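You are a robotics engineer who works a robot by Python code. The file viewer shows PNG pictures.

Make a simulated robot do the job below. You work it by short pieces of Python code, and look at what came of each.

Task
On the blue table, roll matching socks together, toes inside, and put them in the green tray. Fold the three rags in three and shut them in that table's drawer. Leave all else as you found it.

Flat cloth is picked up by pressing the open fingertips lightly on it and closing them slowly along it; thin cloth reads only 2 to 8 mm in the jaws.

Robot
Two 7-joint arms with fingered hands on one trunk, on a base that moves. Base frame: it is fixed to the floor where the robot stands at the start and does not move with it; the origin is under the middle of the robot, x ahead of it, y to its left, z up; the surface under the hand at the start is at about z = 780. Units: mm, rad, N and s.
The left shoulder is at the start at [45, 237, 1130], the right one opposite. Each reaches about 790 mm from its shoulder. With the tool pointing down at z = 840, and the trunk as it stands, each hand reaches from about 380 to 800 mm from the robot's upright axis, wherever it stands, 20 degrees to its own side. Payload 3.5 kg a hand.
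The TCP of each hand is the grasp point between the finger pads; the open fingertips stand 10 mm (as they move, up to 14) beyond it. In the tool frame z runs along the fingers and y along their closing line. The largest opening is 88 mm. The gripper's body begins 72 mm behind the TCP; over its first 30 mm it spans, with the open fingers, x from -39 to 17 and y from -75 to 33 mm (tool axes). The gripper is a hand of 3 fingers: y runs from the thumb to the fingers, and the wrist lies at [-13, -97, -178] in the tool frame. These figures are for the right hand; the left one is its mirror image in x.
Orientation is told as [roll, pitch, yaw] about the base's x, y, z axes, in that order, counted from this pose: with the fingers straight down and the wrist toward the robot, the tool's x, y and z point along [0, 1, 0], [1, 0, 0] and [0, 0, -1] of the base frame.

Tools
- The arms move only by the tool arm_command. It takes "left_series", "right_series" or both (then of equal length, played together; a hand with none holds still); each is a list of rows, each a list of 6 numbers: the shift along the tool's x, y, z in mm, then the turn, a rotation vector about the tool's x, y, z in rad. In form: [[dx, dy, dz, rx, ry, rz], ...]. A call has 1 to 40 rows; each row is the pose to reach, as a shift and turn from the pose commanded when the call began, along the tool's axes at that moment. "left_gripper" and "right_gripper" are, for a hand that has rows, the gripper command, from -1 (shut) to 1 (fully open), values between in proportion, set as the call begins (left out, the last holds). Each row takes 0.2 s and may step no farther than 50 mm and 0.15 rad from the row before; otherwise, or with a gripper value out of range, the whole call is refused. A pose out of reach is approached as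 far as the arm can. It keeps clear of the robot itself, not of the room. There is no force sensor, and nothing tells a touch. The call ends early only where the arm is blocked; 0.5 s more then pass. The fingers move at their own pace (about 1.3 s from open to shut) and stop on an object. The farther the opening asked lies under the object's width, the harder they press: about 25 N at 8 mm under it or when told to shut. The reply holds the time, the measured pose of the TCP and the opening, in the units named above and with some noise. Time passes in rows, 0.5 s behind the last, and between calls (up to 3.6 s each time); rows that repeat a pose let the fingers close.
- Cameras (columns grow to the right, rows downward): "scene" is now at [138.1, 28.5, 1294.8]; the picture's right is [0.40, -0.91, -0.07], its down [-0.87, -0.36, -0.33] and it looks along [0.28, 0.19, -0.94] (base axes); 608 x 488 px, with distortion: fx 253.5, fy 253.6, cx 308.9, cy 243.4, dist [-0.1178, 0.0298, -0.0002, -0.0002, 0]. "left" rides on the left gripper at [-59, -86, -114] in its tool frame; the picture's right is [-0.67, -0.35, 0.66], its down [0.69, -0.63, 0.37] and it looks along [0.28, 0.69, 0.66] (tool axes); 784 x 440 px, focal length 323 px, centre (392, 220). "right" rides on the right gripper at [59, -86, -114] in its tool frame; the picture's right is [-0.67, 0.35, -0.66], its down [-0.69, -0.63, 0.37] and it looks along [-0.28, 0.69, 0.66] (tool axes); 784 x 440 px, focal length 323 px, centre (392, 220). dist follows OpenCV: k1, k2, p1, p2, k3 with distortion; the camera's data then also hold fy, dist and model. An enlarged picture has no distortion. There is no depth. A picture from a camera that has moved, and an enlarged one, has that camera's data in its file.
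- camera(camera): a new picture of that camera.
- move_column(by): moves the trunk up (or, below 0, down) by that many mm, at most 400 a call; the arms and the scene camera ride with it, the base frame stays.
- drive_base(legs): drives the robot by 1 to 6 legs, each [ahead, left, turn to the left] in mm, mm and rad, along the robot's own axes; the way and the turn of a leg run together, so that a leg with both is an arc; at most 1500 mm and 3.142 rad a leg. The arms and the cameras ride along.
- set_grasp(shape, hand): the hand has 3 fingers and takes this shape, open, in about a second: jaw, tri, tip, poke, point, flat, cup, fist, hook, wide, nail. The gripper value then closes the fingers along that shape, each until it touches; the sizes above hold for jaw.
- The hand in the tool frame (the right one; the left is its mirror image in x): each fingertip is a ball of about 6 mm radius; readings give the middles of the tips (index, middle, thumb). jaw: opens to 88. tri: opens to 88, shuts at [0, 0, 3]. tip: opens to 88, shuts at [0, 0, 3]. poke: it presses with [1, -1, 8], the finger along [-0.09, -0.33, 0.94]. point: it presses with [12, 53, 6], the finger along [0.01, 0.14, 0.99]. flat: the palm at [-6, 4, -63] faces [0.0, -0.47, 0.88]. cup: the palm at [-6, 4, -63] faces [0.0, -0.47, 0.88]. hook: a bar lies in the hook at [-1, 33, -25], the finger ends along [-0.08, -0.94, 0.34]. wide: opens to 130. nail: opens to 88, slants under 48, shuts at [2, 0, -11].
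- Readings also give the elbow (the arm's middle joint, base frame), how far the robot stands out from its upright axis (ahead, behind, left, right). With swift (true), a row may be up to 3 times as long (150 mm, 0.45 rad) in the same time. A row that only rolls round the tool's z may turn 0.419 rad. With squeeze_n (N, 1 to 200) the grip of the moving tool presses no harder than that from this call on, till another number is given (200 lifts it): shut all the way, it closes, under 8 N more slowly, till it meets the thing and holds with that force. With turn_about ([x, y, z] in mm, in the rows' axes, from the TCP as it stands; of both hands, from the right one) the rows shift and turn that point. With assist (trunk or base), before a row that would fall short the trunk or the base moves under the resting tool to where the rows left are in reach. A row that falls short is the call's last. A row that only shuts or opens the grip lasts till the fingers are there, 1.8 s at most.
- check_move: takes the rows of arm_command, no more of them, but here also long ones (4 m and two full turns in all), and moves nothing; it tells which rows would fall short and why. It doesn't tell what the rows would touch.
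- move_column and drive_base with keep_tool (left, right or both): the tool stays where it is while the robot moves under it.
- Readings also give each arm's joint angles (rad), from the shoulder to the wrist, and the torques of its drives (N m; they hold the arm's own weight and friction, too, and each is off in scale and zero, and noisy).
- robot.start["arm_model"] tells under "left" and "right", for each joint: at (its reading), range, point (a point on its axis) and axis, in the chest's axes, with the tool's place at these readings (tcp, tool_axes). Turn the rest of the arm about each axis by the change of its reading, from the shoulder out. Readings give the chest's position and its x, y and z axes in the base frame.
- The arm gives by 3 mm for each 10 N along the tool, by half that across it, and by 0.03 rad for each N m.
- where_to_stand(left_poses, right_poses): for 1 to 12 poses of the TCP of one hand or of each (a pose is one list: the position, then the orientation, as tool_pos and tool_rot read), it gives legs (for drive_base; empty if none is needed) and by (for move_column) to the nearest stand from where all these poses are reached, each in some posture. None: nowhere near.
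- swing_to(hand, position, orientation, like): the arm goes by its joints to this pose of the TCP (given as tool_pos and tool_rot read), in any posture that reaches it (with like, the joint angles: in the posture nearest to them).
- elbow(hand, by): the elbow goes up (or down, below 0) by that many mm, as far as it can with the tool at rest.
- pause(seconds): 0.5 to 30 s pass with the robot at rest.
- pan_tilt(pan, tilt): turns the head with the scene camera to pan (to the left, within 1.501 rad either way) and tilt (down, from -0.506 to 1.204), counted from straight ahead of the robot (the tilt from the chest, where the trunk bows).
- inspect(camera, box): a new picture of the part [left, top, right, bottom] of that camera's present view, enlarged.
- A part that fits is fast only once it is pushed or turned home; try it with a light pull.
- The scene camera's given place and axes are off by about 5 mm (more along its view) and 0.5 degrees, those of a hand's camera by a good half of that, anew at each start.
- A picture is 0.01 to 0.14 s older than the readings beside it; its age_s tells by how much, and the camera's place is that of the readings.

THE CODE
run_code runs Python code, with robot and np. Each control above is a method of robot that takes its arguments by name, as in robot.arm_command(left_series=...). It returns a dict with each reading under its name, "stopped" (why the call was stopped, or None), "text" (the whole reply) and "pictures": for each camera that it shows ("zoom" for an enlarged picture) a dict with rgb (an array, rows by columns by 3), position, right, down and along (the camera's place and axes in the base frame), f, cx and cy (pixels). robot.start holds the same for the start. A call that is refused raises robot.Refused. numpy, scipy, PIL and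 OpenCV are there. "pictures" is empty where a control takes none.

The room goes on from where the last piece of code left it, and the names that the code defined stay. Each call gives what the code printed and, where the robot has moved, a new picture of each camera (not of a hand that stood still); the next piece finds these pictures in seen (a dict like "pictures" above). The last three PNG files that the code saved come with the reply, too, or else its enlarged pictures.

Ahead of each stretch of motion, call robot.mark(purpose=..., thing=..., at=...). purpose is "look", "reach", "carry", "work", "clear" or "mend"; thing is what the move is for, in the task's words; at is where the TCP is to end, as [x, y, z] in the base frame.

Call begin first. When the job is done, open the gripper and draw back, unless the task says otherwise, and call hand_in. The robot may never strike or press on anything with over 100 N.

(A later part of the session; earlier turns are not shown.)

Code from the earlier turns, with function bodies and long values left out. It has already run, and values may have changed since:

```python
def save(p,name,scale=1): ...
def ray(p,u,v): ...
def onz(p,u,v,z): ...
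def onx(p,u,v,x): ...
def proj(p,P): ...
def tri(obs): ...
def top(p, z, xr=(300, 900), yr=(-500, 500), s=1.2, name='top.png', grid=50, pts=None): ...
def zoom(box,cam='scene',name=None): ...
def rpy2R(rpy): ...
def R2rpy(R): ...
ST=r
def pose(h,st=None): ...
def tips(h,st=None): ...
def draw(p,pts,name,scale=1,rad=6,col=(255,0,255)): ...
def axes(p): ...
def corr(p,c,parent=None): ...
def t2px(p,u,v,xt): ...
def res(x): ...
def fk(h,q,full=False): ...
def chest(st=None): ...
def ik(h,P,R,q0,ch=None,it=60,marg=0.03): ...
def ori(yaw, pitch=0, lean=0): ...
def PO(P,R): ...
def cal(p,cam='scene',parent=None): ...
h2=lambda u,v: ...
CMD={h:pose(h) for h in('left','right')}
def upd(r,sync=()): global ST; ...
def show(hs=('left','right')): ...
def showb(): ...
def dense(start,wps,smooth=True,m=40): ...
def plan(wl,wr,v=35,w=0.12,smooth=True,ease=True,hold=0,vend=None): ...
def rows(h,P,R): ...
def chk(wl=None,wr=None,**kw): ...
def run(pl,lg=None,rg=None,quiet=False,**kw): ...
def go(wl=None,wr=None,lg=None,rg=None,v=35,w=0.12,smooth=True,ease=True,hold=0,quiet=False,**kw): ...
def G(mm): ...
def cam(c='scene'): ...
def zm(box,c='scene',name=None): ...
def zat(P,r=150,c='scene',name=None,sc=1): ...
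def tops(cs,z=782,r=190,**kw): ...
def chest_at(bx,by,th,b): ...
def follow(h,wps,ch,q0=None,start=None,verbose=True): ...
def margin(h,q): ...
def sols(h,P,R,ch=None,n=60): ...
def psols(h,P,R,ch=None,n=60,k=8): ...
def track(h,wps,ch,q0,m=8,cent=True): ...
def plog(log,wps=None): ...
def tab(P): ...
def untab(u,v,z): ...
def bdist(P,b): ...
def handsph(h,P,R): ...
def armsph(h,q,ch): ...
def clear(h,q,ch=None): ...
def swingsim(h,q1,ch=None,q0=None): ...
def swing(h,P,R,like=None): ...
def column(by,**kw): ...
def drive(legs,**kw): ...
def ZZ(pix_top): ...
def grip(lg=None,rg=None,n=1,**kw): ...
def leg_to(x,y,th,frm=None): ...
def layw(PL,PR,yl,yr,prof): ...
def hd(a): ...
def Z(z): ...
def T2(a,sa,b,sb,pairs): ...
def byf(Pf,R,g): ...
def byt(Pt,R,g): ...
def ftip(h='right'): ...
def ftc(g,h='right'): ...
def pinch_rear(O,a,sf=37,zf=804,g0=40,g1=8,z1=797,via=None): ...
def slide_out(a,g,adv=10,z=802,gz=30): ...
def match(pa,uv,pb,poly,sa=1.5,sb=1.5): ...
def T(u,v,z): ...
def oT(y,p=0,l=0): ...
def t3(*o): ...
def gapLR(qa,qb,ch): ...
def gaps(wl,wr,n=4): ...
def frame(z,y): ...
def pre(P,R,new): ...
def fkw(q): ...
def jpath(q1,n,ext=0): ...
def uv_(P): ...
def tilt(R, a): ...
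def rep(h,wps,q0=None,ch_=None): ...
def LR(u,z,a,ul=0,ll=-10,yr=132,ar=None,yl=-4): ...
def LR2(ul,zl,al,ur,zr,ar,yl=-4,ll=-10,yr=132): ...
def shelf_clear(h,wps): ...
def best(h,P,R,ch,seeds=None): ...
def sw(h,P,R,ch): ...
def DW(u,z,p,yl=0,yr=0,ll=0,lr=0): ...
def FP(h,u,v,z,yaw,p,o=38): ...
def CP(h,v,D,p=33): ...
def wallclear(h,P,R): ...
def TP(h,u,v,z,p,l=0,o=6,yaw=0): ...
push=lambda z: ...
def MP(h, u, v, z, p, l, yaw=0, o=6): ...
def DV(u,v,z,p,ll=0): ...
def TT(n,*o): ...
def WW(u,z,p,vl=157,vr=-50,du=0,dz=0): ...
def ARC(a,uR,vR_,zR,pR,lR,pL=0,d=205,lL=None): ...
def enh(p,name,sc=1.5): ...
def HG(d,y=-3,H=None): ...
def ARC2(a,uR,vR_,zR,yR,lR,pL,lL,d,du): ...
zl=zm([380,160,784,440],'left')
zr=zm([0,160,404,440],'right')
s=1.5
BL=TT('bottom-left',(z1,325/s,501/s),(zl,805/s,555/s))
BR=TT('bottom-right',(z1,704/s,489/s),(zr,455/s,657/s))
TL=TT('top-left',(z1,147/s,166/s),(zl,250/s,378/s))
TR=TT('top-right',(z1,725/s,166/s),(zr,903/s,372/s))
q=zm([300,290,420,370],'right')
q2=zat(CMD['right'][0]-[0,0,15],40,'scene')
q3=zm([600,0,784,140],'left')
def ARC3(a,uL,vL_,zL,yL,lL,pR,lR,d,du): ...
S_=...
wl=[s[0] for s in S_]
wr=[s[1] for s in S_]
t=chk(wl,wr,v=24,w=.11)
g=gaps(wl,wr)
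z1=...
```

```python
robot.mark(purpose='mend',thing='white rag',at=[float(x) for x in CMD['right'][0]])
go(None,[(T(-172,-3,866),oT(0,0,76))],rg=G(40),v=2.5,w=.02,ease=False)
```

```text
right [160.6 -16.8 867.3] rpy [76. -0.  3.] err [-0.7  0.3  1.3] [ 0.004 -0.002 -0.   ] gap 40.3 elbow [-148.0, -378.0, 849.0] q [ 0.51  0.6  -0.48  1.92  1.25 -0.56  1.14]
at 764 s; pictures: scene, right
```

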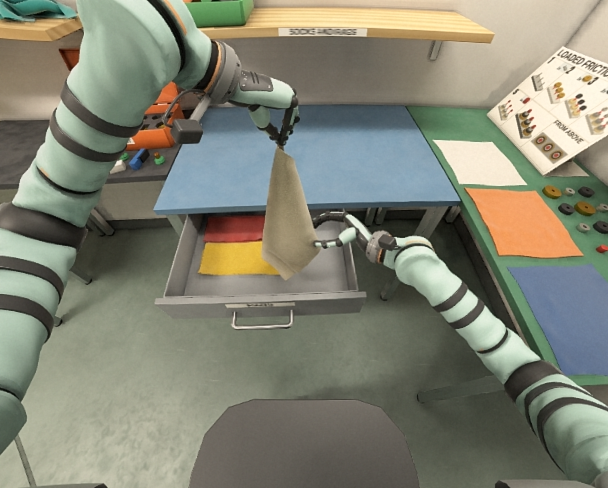

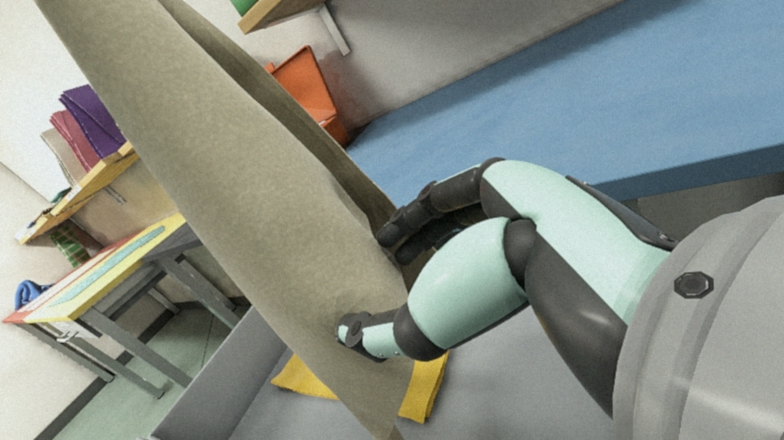

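```python
z1=zat([160,20,860],80,'scene'); enh(z1,'z1.png')
zr=zm([120,140,470,440],'right'); enh(zr,'zr.png')
zl=zm([480,190,784,400],'left'); enh(zl,'zl.png')
print([uv_(t_).tolist() for t_ in tips('right')])
```

```text
[[-147.0, 1.0, 873.0], [-146.0, -2.0, 858.0], [-200.0, -1.0, 866.0]]
at 767 s; pictures: z1.png, zr.png, zl.png
```

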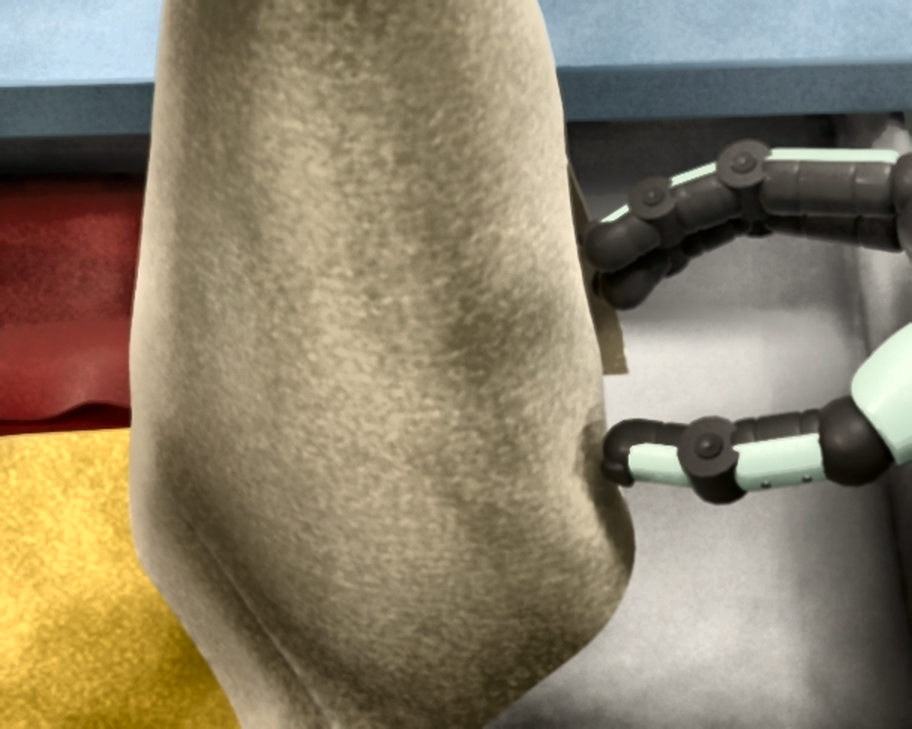

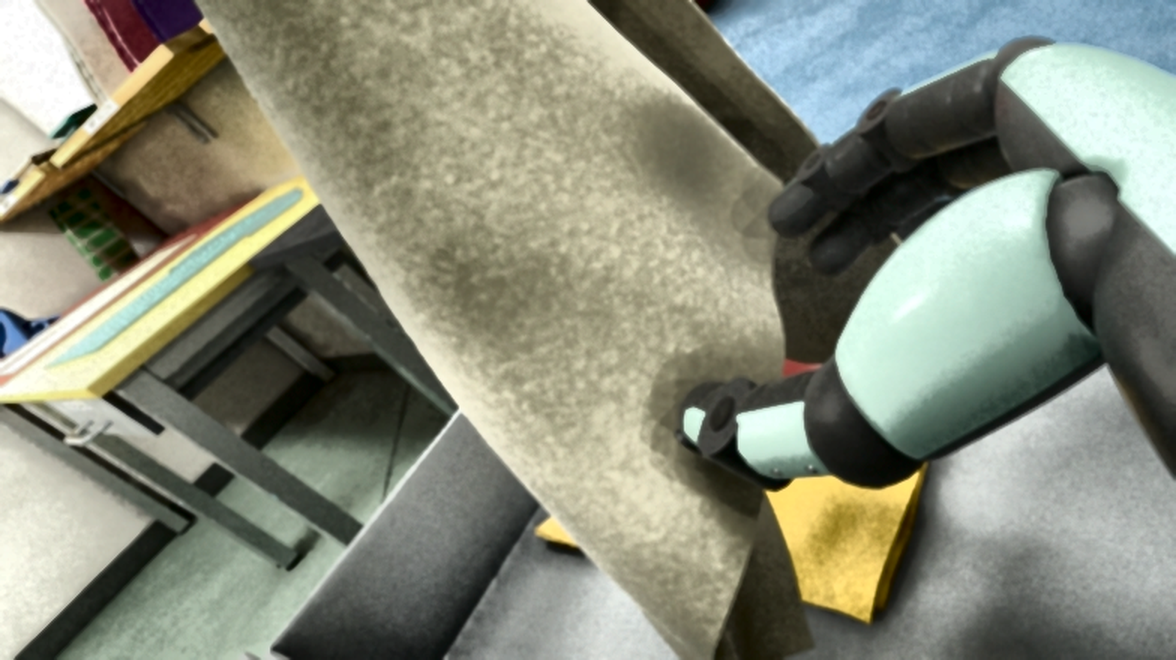

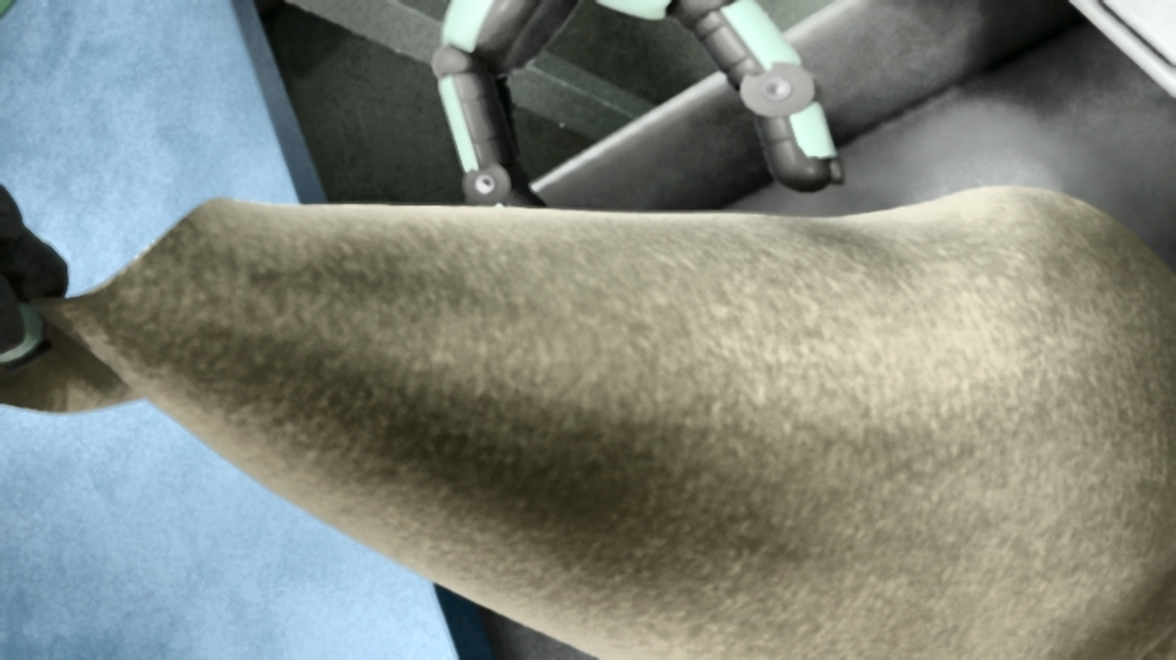

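```python
wl=[(T(-150,55,1075),oT(y,11,15)) for y in (-102,-132)]
wr=[(T(-170,-24,860),oT(0,0,76)),(T(-168,-34,853),oT(0,0,76))]
rep('left',wl)
t=chk(wl,wr,v=22,w=.13); g=gaps(wl,wr); print(g)
if 'short' not in t and min(g[0])>5:
    robot.mark(purpose='mend',thing='white rag',at=[float(x) for x in wr[-1][0]])
    go(wl,wr,v=22,w=.13)
```

```text
left [-150.   55. 1075.] e 0.0 0.0 margin 0.63 q [ 1.39  0.65 -0.39  1.59  2.24 -1.83 -0.16] wrist [ 174.  174. 1229.] elbow [  27.  338. 1045.]
left [-150.   55. 1075.] e 0.0 0.0 margin 0.12 q [ 1.54  0.57 -0.47  1.2   2.74 -2.23 -0.5 ] wrist [ 241.  159. 1229.] elbow [  42.  300. 1076.]
9 rows: every row is in reach
left fingertips at the last pose, as now bent (base frame): [[178.0, 47.0, 1072.0], [185.0, 34.0, 1073.0], [185.0, 43.0, 1072.0]]
right fingertips at the last pose, as now bent (base frame): [[192.0, -42.0, 857.0], [192.0, -45.0, 844.0], [139.0, -47.0, 853.0]]
([195, 199, 204, 209, 212, 215, 218, 219], [220, 223, 226, 230, 233, 235, 238, 240])
left [ 180.2   41.2 1075.1] rpy [  15.  -10. -132.] err [-0.4 -0.7  0.1] [-0.001 -0.004  0.001] gap 0.0 elbow [41.0, 303.0, 1076.0] q [ 1.54  0.57 -0.47  1.23  2.73 -2.22 -0.48]
right [166.1 -48.  853.2] rpy [76. -0.  3.] err [-0.7 -0.1  0.2] [ 0.002 -0.002  0.002] gap 40.3 elbow [-153.0, -402.0, 864.0] q [ 0.49  0.7  -0.5   1.87  1.47 -0.48  0.93]
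at 771 s; pictures: scene, right, left
```

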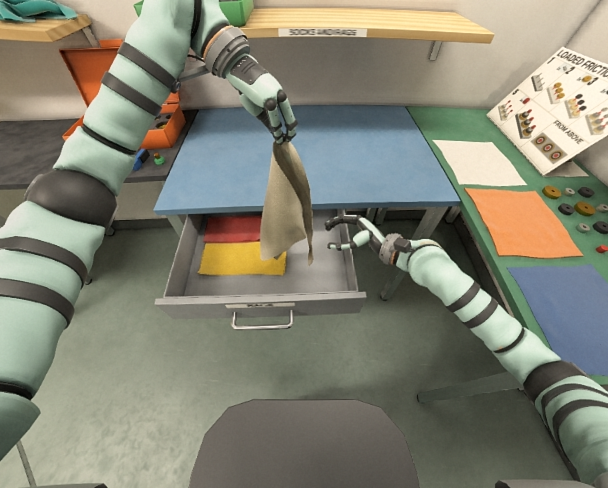

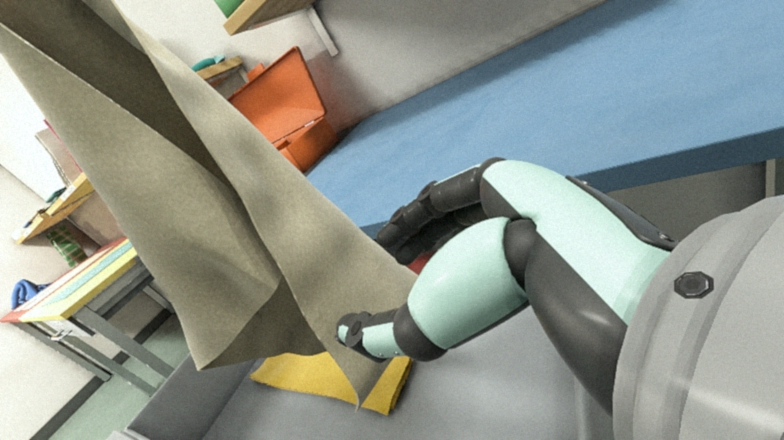

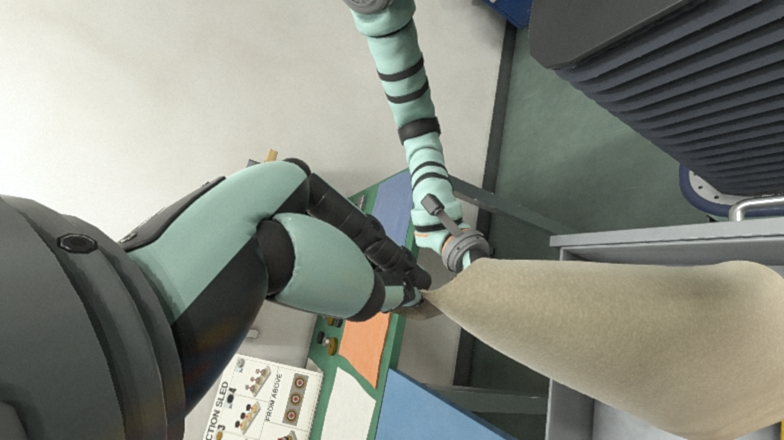

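```python
z1=zat([175,30,850],85,'scene'); enh(z1,'z1.png')
zr=zm([120,140,470,440],'right'); enh(zr,'zr.png')
zl=zm([480,170,784,400],'left'); enh(zl,'zl.png')
print([uv_(t_).tolist() for t_ in tips('right')])
```

```text
[[-143.0, -30.0, 858.0], [-142.0, -33.0, 844.0], [-196.0, -32.0, 852.0]]
at 774 s; pictures: z1.png, zr.png, zl.png
```

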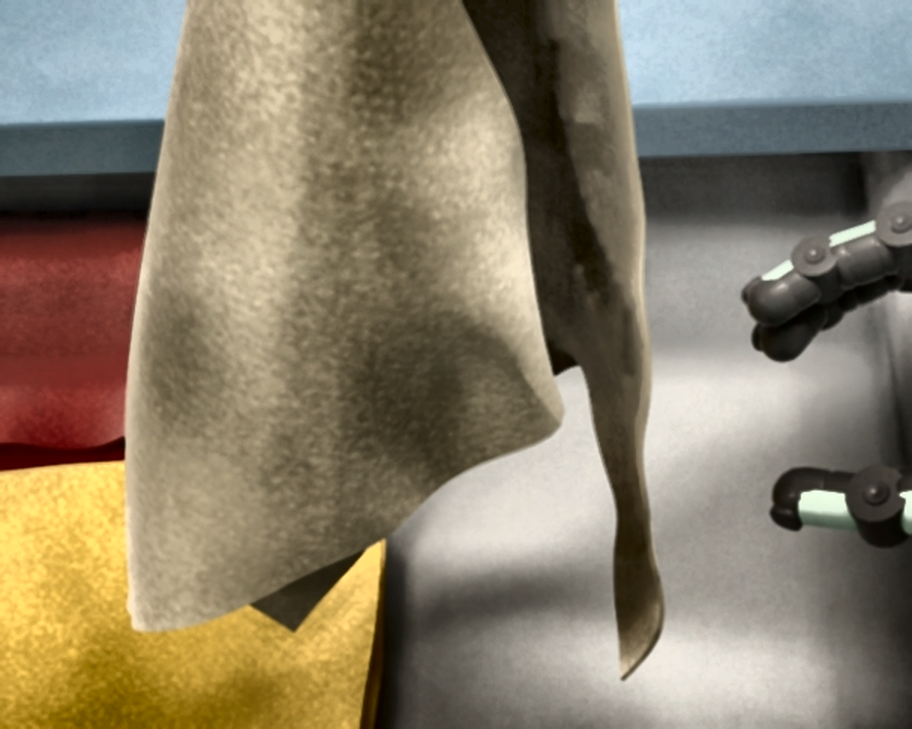

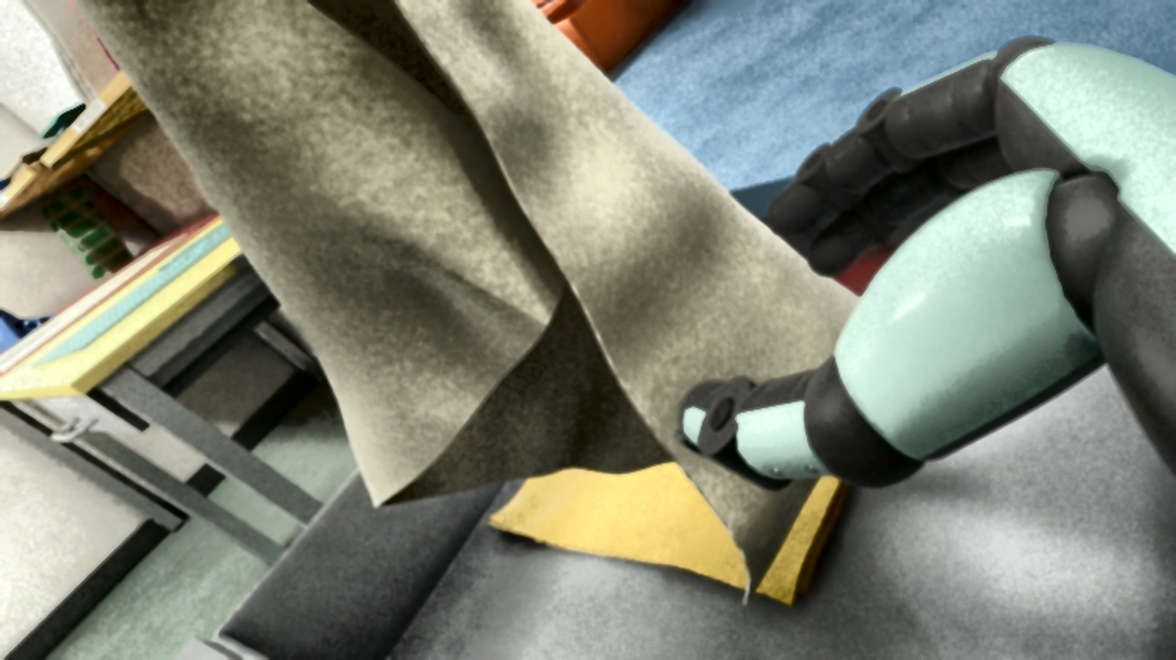

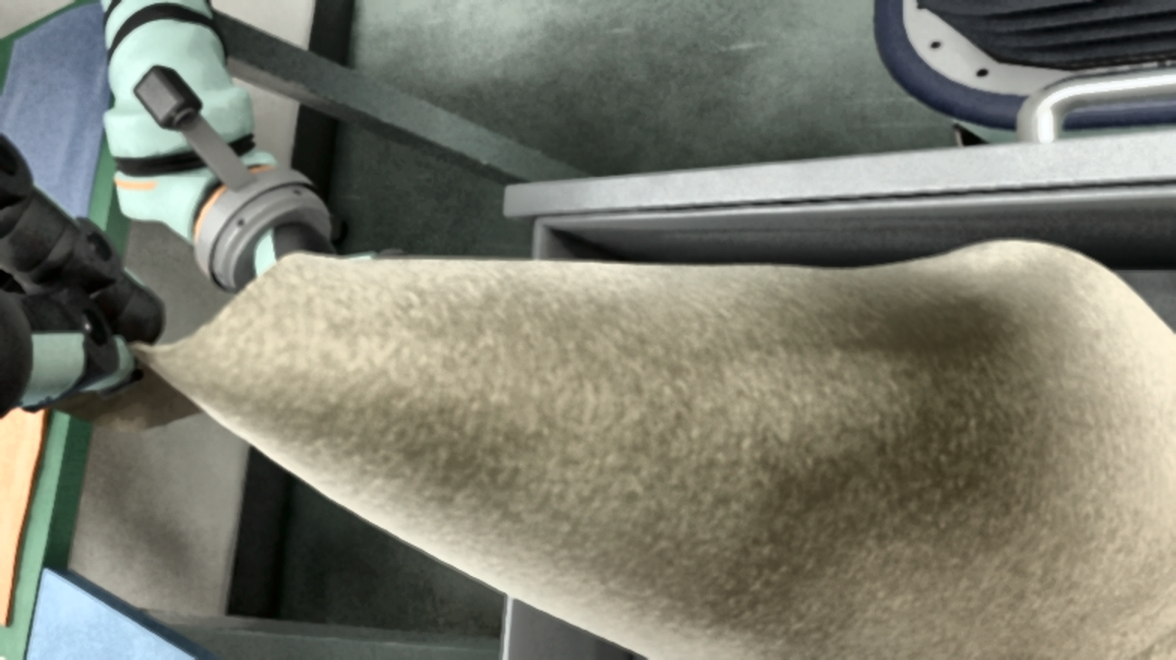

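```python
s=1.5
TT('crease end',(z1,561/s,418/s),(zr,545/s,327/s))
TT('left low',(z1,137/s,628/s),(zr,380/s,503/s))
TT('curtain tip',(z1,624/s,679/s),(zr,746/s,602/s))
low=[(137,628),(200,620),(300,578),(385,538),(460,475),(530,445),(561,422),(563,400),(548,350),(535,290),(527,230),(522,140),(500,80),(465,0)]
for uv in [(420,470),(470,415),(510,368),(545,327),(556,305),(566,285)]:
    P,e,q_=match(zr,uv,z1,low); print('low edge',uv,uv_(P),e,q_)
cur=[(555,0),(570,150),(600,270),(640,370),(648,440),(652,540),(660,620),(624,679)]
cur2=[(617,0),(635,130),(645,240),(651,350),(646,440),(652,540),(660,620),(624,679)]
for uv in [(400,0),(470,110),(510,190),(565,283),(620,380),(690,480)]:
    P,e,q_=match(zr,uv,z1,cur2); print('curtain',uv,uv_(P),e,q_)
print({k:v for k,v in ST.items() if 'turn' in k})
print([ (j.get('range')) for j in robot.start['arm_model']['left']['joints']] if 'joints' in robot.start['arm_model']['left'] else robot.start['arm_model']['left'].keys())
q=zm([180,130,320,330],'right'); enh(q,'q.png')
q2=zat([175,35,950],130,'scene'); enh(q2,'q2.png')
q3=zm([0,0,330,260],'right'); enh(q3,'q3.png')
```

```text
crease end [-181.   21.  866.] [0.8 0.8]
left low [-210.  119.  829.] [0.3 0.3]
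curtain tip [-200.    6.  781.] [0.3 0.3]
low edge (420, 470) [-206.   78.  843.] 0.0 [312. 572.]
low edge (470, 415) [-195.   52.  853.] 0.1 [424. 505.]
low edge (510, 368) [-188.   32.  861.] 0.0 [511. 453.]
low edge (545, 327) [-180.   21.  866.] 0.0 [562. 411.]
low edge (556, 305) [-174.   21.  867.] 0.0 [559. 386.]
low edge (566, 285) [-168.   22.  868.] 0.0 [552. 364.]
curtain (400, 0) [-162.    5.  941.] 0.2 [633. 112.]
curtain (470, 110) [-168.    3.  917.] 0.1 [643. 213.]
curtain (510, 190) [-174.    2.  900.] 0.1 [648. 289.]
curtain (565, 283) [-179.    1.  878.] 0.2 [650. 372.]
curtain (620, 380) [-186.    1.  852.] 0.1 [647. 464.]
curtain (690, 480) [-191.   -0.  822.] 0.1 [654. 557.]
{"left joints allow a turn about the tool's z of": [0.175, -3.665], "right joints allow a turn about the tool's z of": [0.0, 0.0]}
dict_keys(['at', 'range', 'point', 'axis', 'slides', 'tcp', 'tool_axes'])
at 776 s; pictures: q.png, q2.png, q3.png
```

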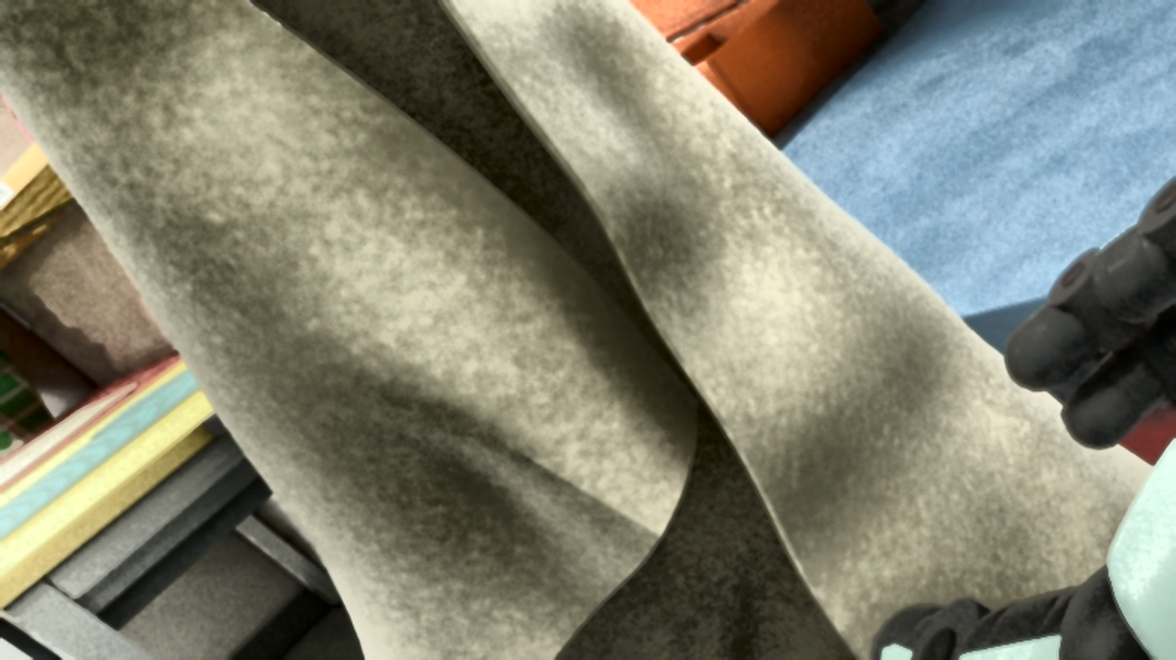

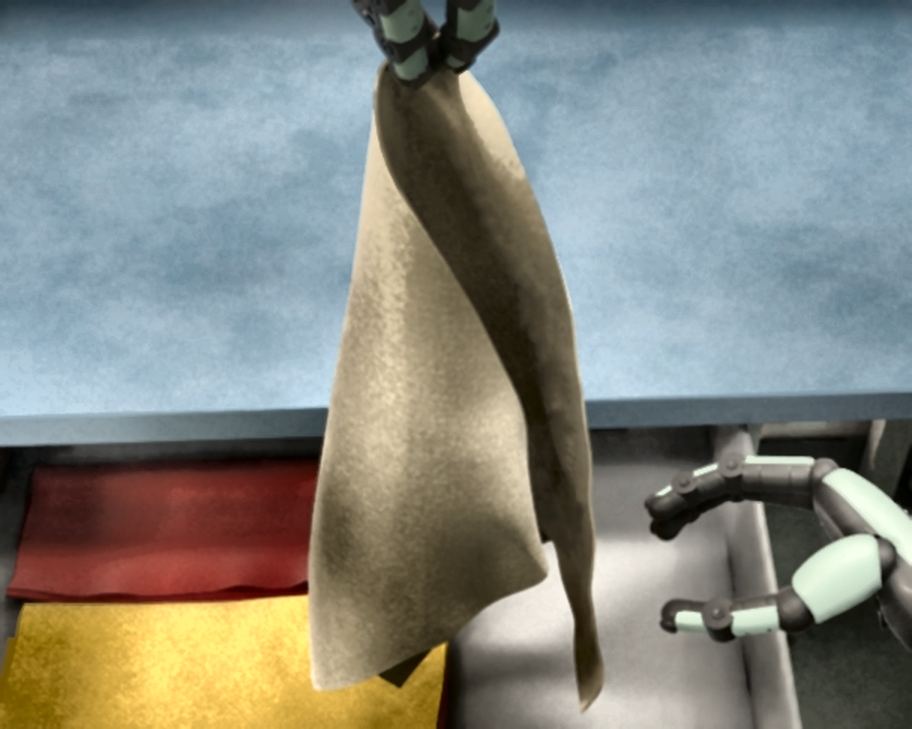

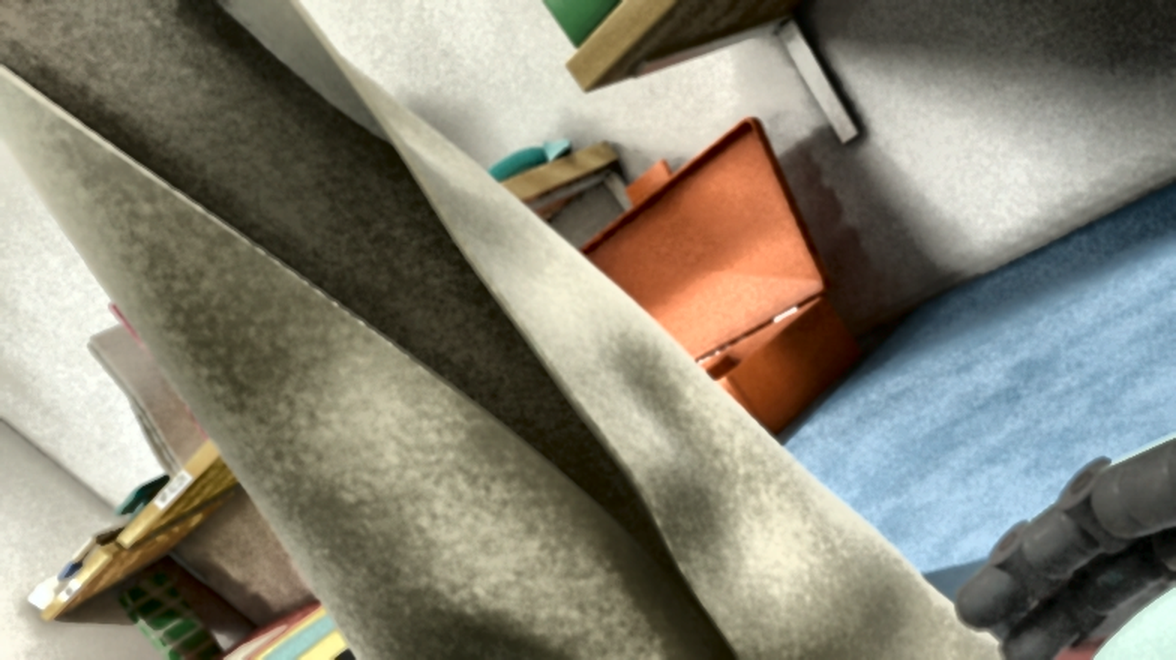

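```python
hem2=[(380,75),(378,115),(385,160),(410,215),(450,272),(490,335),(515,388),(527,440),(530,490),(540,540),(547,572)]
for uv in [(0,65),(80,122),(150,175),(240,238),(330,300),(420,370),(500,428),(570,480),(640,550),(700,630)]:
    P,e,q_=match(q3,uv,q2,hem2); print('hem',uv,uv_(P),e,q_, round(np.linalg.norm(P-tips('left').mean(0))))
cur3=[(462,70),(495,110),(530,185),(560,260),(578,340),(587,430),(594,500),(594,570),(602,680)]
for uv in [(300,0),(345,70),(400,155),(460,250),(540,365),(620,465),(690,585)]:
    P,e,q_=match(q3,uv,q2,cur3); print('curtain edge',uv,uv_(P),e,q_)
lf=[(378,115),(360,220),(340,350),(320,470),(309,570),(314,685)]
for uv in [(0,110),(80,235),(160,365),(240,500),(320,610)]:
    P,e,q_=match(q3,uv,q2,lf); print('near sil',uv,uv_(P),e,q_)
```

```text
hem (0, 65) [-169.   53. 1016.] 0.1 [440. 258.] 61
hem (80, 122) [-169.   47. 1004.] 0.0 [460. 287.] 73
hem (150, 175) [-170.   42.  993.] 0.0 [476. 313.] 84
hem (240, 238) [-168.   38.  979.] 0.1 [493. 340.] 97
hem (330, 300) [-167.   33.  965.] 0.0 [506. 368.] 111
hem (420, 370) [-165.   30.  949.] 0.1 [517. 397.] 128
hem (500, 428) [-162.   28.  934.] 0.1 [522. 420.] 142
hem (570, 480) [-160.   26.  919.] 0.1 [527. 443.] 157
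hem (640, 550) [-159.   26.  900.] 0.0 [529. 474.] 176
hem (700, 630) [-162.   24.  879.] 0.0 [535. 514.] 197
curtain edge (300, 0) [-144.   16. 1002.] 0.1 [552. 239.]
curtain edge (345, 70) [-149.   12.  990.] 0.1 [564. 277.]
curtain edge (400, 155) [-154.    9.  975.] 0.0 [573. 318.]
curtain edge (460, 250) [-158.    7.  959.] 0.2 [580. 362.]
curtain edge (540, 365) [-162.    5.  939.] 0.1 [585. 408.]
curtain edge (620, 465) [-164.    3.  918.] 0.2 [589. 449.]
curtain edge (690, 585) [-171.    1.  895.] 0.2 [594. 505.]
near sil (0, 110) [-164.   78. 1020.] 0.1 [357. 238.]
near sil (80, 235) [-168.   84. 1000.] 0.1 [348. 296.]
near sil (160, 365) [-173.   90.  977.] 0.3 [338. 362.]
near sil (240, 500) [-180.   97.  949.] 0.2 [326. 433.]
near sil (320, 610) [-184.  104.  922.] 0.2 [318. 491.]
at 776 s; pictures: none, as the robot has not moved
```

```python
def FT(u,v,z,p,l,o=16):   # right hand: pose with the two fingertips' middle at (u,v,z)
    R=oT(0,p,l); return (T(u,v,z)-R@np.array([-2,o/2+6,3.]),R)
wr=[FT(-178,-22,900,8,75),FT(-188,8,962,16,72),FT(-178,21,976,18,71),FT(-159,27,977,14,71),FT(-161,50,972,6,71)]
rep('right',wr)
t=chk(None,wr,v=16,w=.09); g=gaps([CMD['left']]*len(wr),wr); print(g)
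if 'short' not in t and min(g[0])>5:
    robot.mark(purpose='mend',thing='white rag',at=[float(x) for x in wr[-1][0]])
    go(None,wr[:3],rg=G(16),v=22,w=.09)
    go(None,wr[3:],v=8,w=.06)
    z1=zat([165,35,965],70,'scene'); enh(z1,'z1.png')
    zr=zm([250,170,470,380],'right'); enh(zr,'zr.png')
    print([uv_(t_).tolist() for t_ in tips('right')])
```

```text
right [-192.  -22.  902.] e 0.0 0.0 margin 0.38 q [ 0.49  0.75 -0.54  2.13  0.69 -0.55  1.78] wrist [  29. -203.  932.] elbow [-154. -417.  873.]
right [-202.   10.  964.] e 0.0 0.0 margin 0.18 q [ 0.76  0.83 -0.76  2.33  0.34 -0.98  2.51] wrist [  -5. -154.  996.] elbow [ -90. -417.  919.]
right [-192.   23.  977.] e 0.0 0.0 margin 0.19 q [ 0.94  0.87 -0.9   2.32  0.31 -1.09  2.7 ] wrist [  -1. -135. 1011.] elbow [ -56. -411.  953.]
right [-173.   28.  979.] e 0.1 0.0 margin 0.29 q [ 0.99  0.88 -0.89  2.23  0.39 -0.94  2.6 ] wrist [  29. -138. 1015.] elbow [ -47. -410.  965.]
right [-175.   49.  974.] e 0.1 0.0 margin 0.36 q [ 1.04  0.86 -0.91  2.15  0.52 -0.78  2.45] wrist [  48. -132. 1017.] elbow [ -37. -403.  973.]
14 rows: every row is in reach
right fingertips at the last pose, as now bent (base frame): [[181.0, 38.0, 980.0], [181.0, 34.0, 967.0], [128.0, 38.0, 974.0]]
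([208, 185, 160, 134, 108, 85, 75, 70], [227, 203, 178, 153, 127, 106, 102, 104])
right [139.9   8.  977.8] rpy [ 72.  -6. -14.] err [0.  0.  0.4] [0.003 0.001 0.   ] gap 17.2 elbow [-151.0, -278.0, 812.0] q [ 0.51  0.23 -0.36  2.31  0.61 -1.25  1.8 ]
right [155.6  35.2 974.4] rpy [71. -2. -3.] err [-0.   0.3  0. ] [0.005 0.001 0.001] gap 17.2 elbow [-108.0, -294.0, 837.0] q [ 0.65  0.32 -0.36  2.14  0.9  -1.18  1.71]
[[-161.0, 52.0, 979.0], [-161.0, 48.0, 965.0], [-189.0, 53.0, 973.0]]
at 781 s; pictures: scene, right, z1.png, zr.png
```

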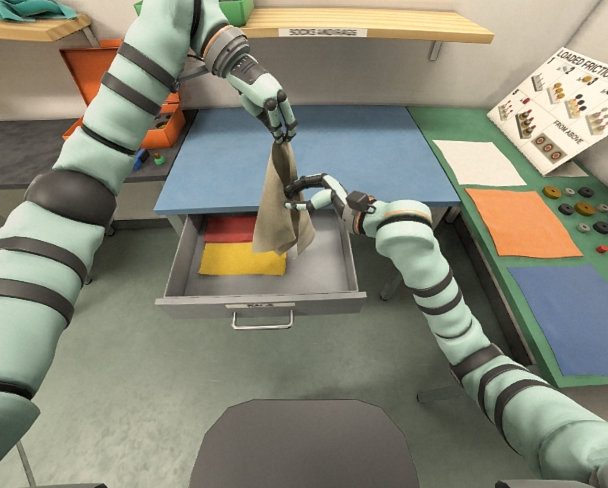

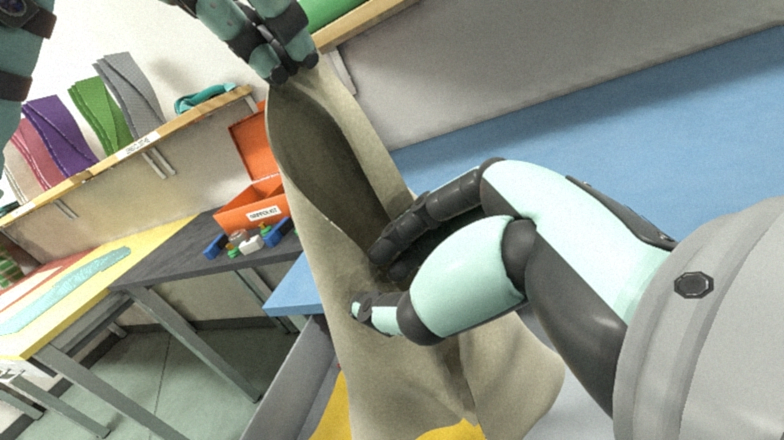

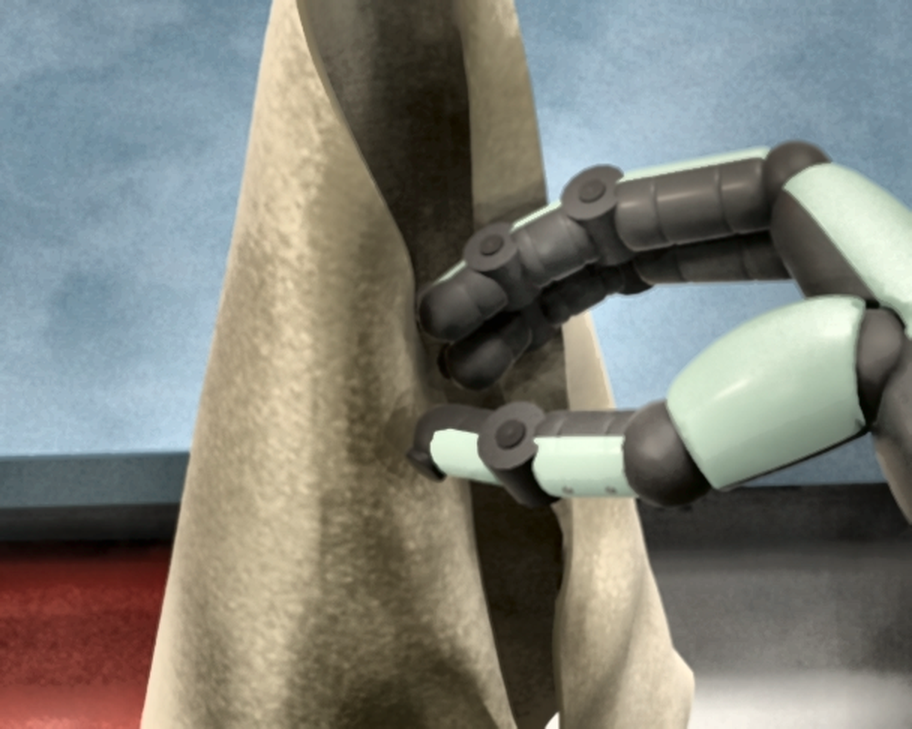

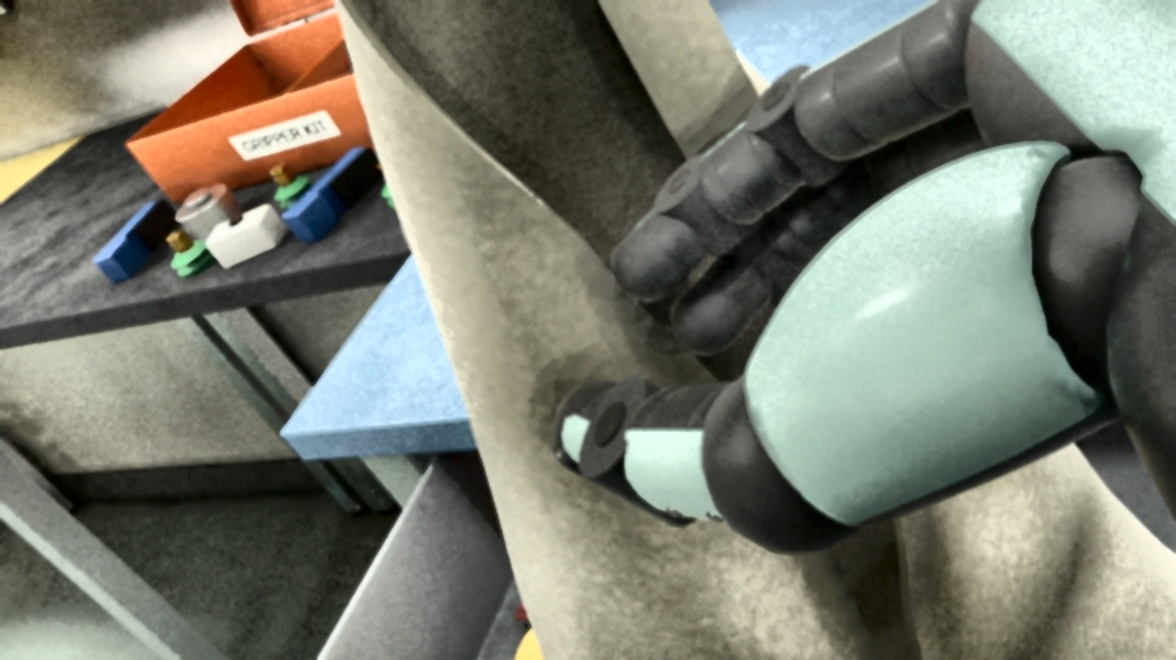

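```python
wr=[FT(-152,36,975,4,71,28),FT(-140,34,976,2,71,40),FT(-138,50,972,0,71,40)]
robot.mark(purpose='mend',thing='white rag',at=[float(x) for x in wr[-1][0]])
go(None,wr,rg=G(40),v=5,w=.05)
z1=zat([165,35,965],70,'scene'); enh(z1,'z1.png')
zr=zm([250,170,470,380],'right'); enh(zr,'zr.png')
print([uv_(t_).tolist() for t_ in tips('right')])
```

```text
right [167.1  33.8 975.6] rpy [71. -0.  3.] err [ 0.2 -0.2  0.7] [ 0.007 -0.003 -0.003] gap 39.3 elbow [-89.0, -310.0, 854.0] q [ 0.72  0.39 -0.35  2.05  1.09 -1.12  1.61]
[[-138.0, 51.0, 980.0], [-139.0, 47.0, 966.0], [-190.0, 50.0, 975.0]]
at 784 s; pictures: scene, right, z1.png, zr.png
```

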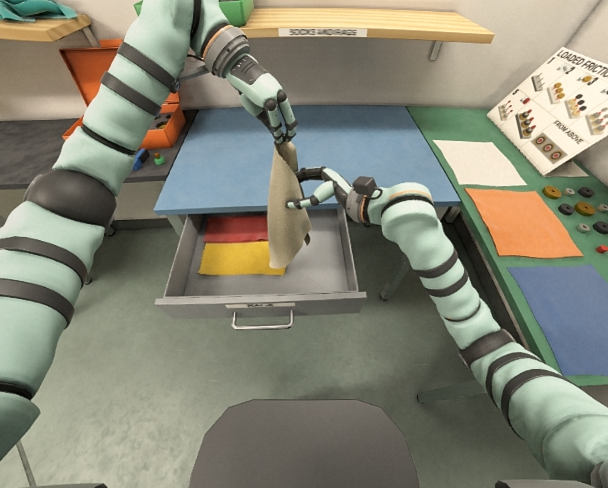

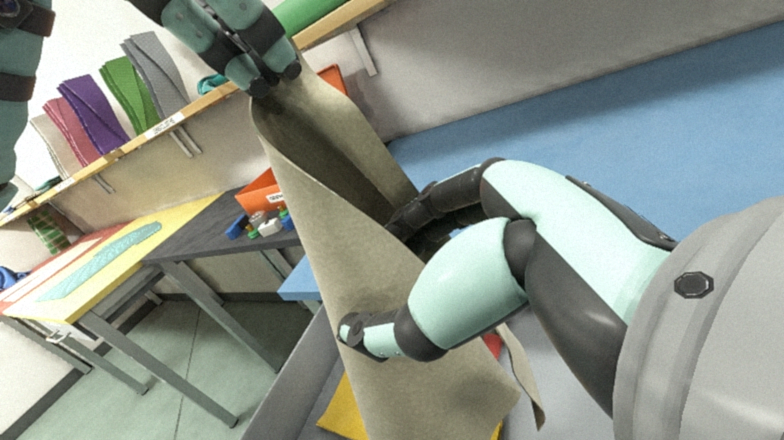

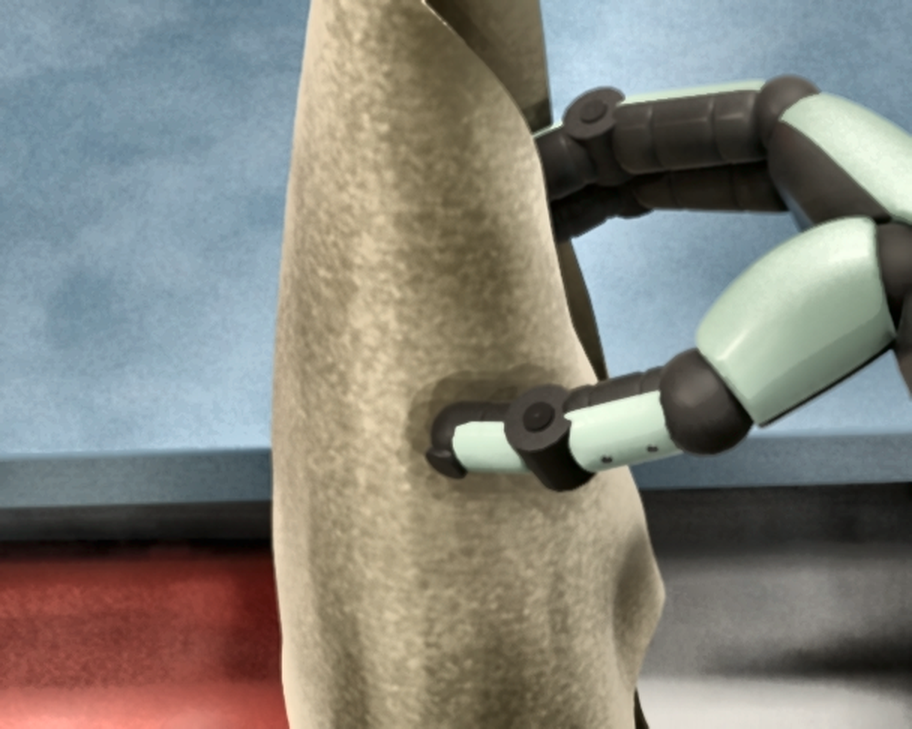

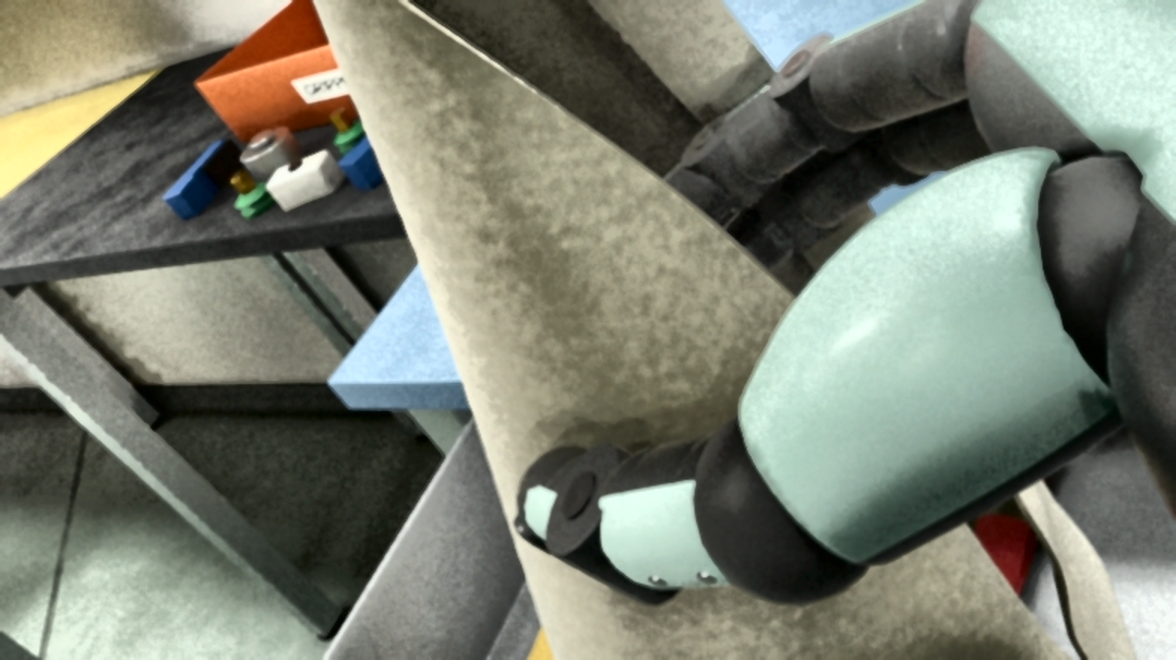

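```python
z1=zat([165,15,880],70,'scene'); enh(z1,'z1.png')
zr=zm([400,300,580,440],'right'); enh(zr,'zr.png')
zl=zm([430,190,784,400],'left'); enh(zl,'zl.png')
```

```text
at 788 s; pictures: z1.png, zr.png, zl.png
```

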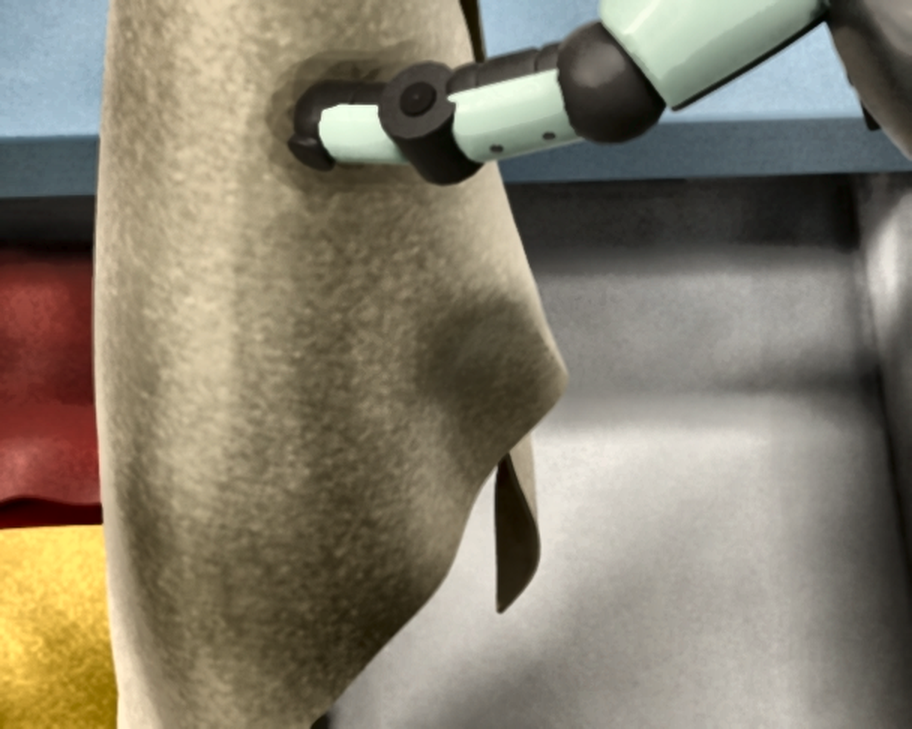

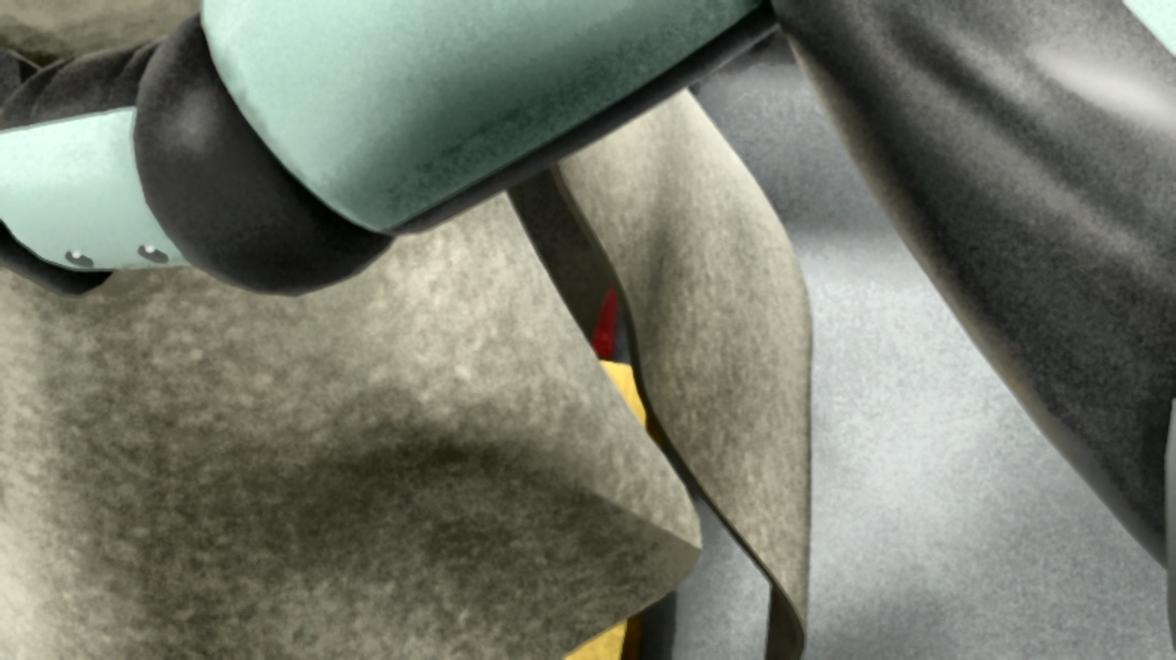

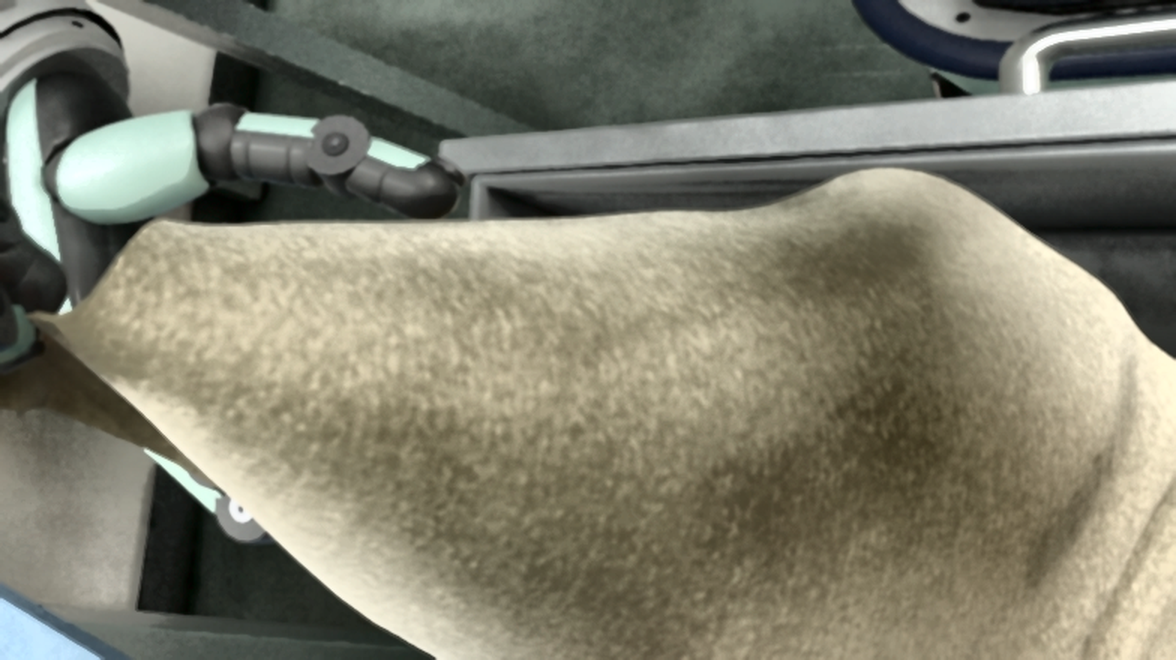

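```python
s=1.5
TT('crease end',(z1,566/s,383/s),(zr,700/s,552/s))
za=zat([165,35,965],70,'scene'); enh(za,'z1.png')
zb=zm([250,170,470,380],'right'); enh(zb,'zr.png')
hem3=[(425,0),(470,50),(510,95),(535,150),(550,210),(560,270),(580,340),(605,385),(635,480),(662,590)]
for uv in [(405,0),(480,52),(560,108),(640,162),(700,210),(750,255),(792,295)]:
    P,e,q_=match(zb,uv,za,hem3); print('hem',uv,uv_(P),e,q_, round(np.linalg.norm(P-tips('left').mean(0))))
```

```text
crease end [-174.    8.  883.] [1.8 1.8]
hem (405, 0) [-171.   41. 1039.] 0.0 [489.  72.] 44
hem (480, 52) [-170.   37. 1030.] 0.0 [517. 110.] 52
hem (560, 108) [-166.   34. 1019.] 0.0 [534. 148.] 61
hem (640, 162) [-160.   32. 1006.] 0.0 [544. 187.] 72
hem (700, 210) [-156.   31.  993.] 0.0 [552. 224.] 84
hem (750, 255) [-152.   30.  981.] 0.0 [559. 262.] 95
hem (792, 295) [-150.   29.  970.] 0.1 [567. 294.] 106
at 789 s; pictures: z1.png, zr.png
```

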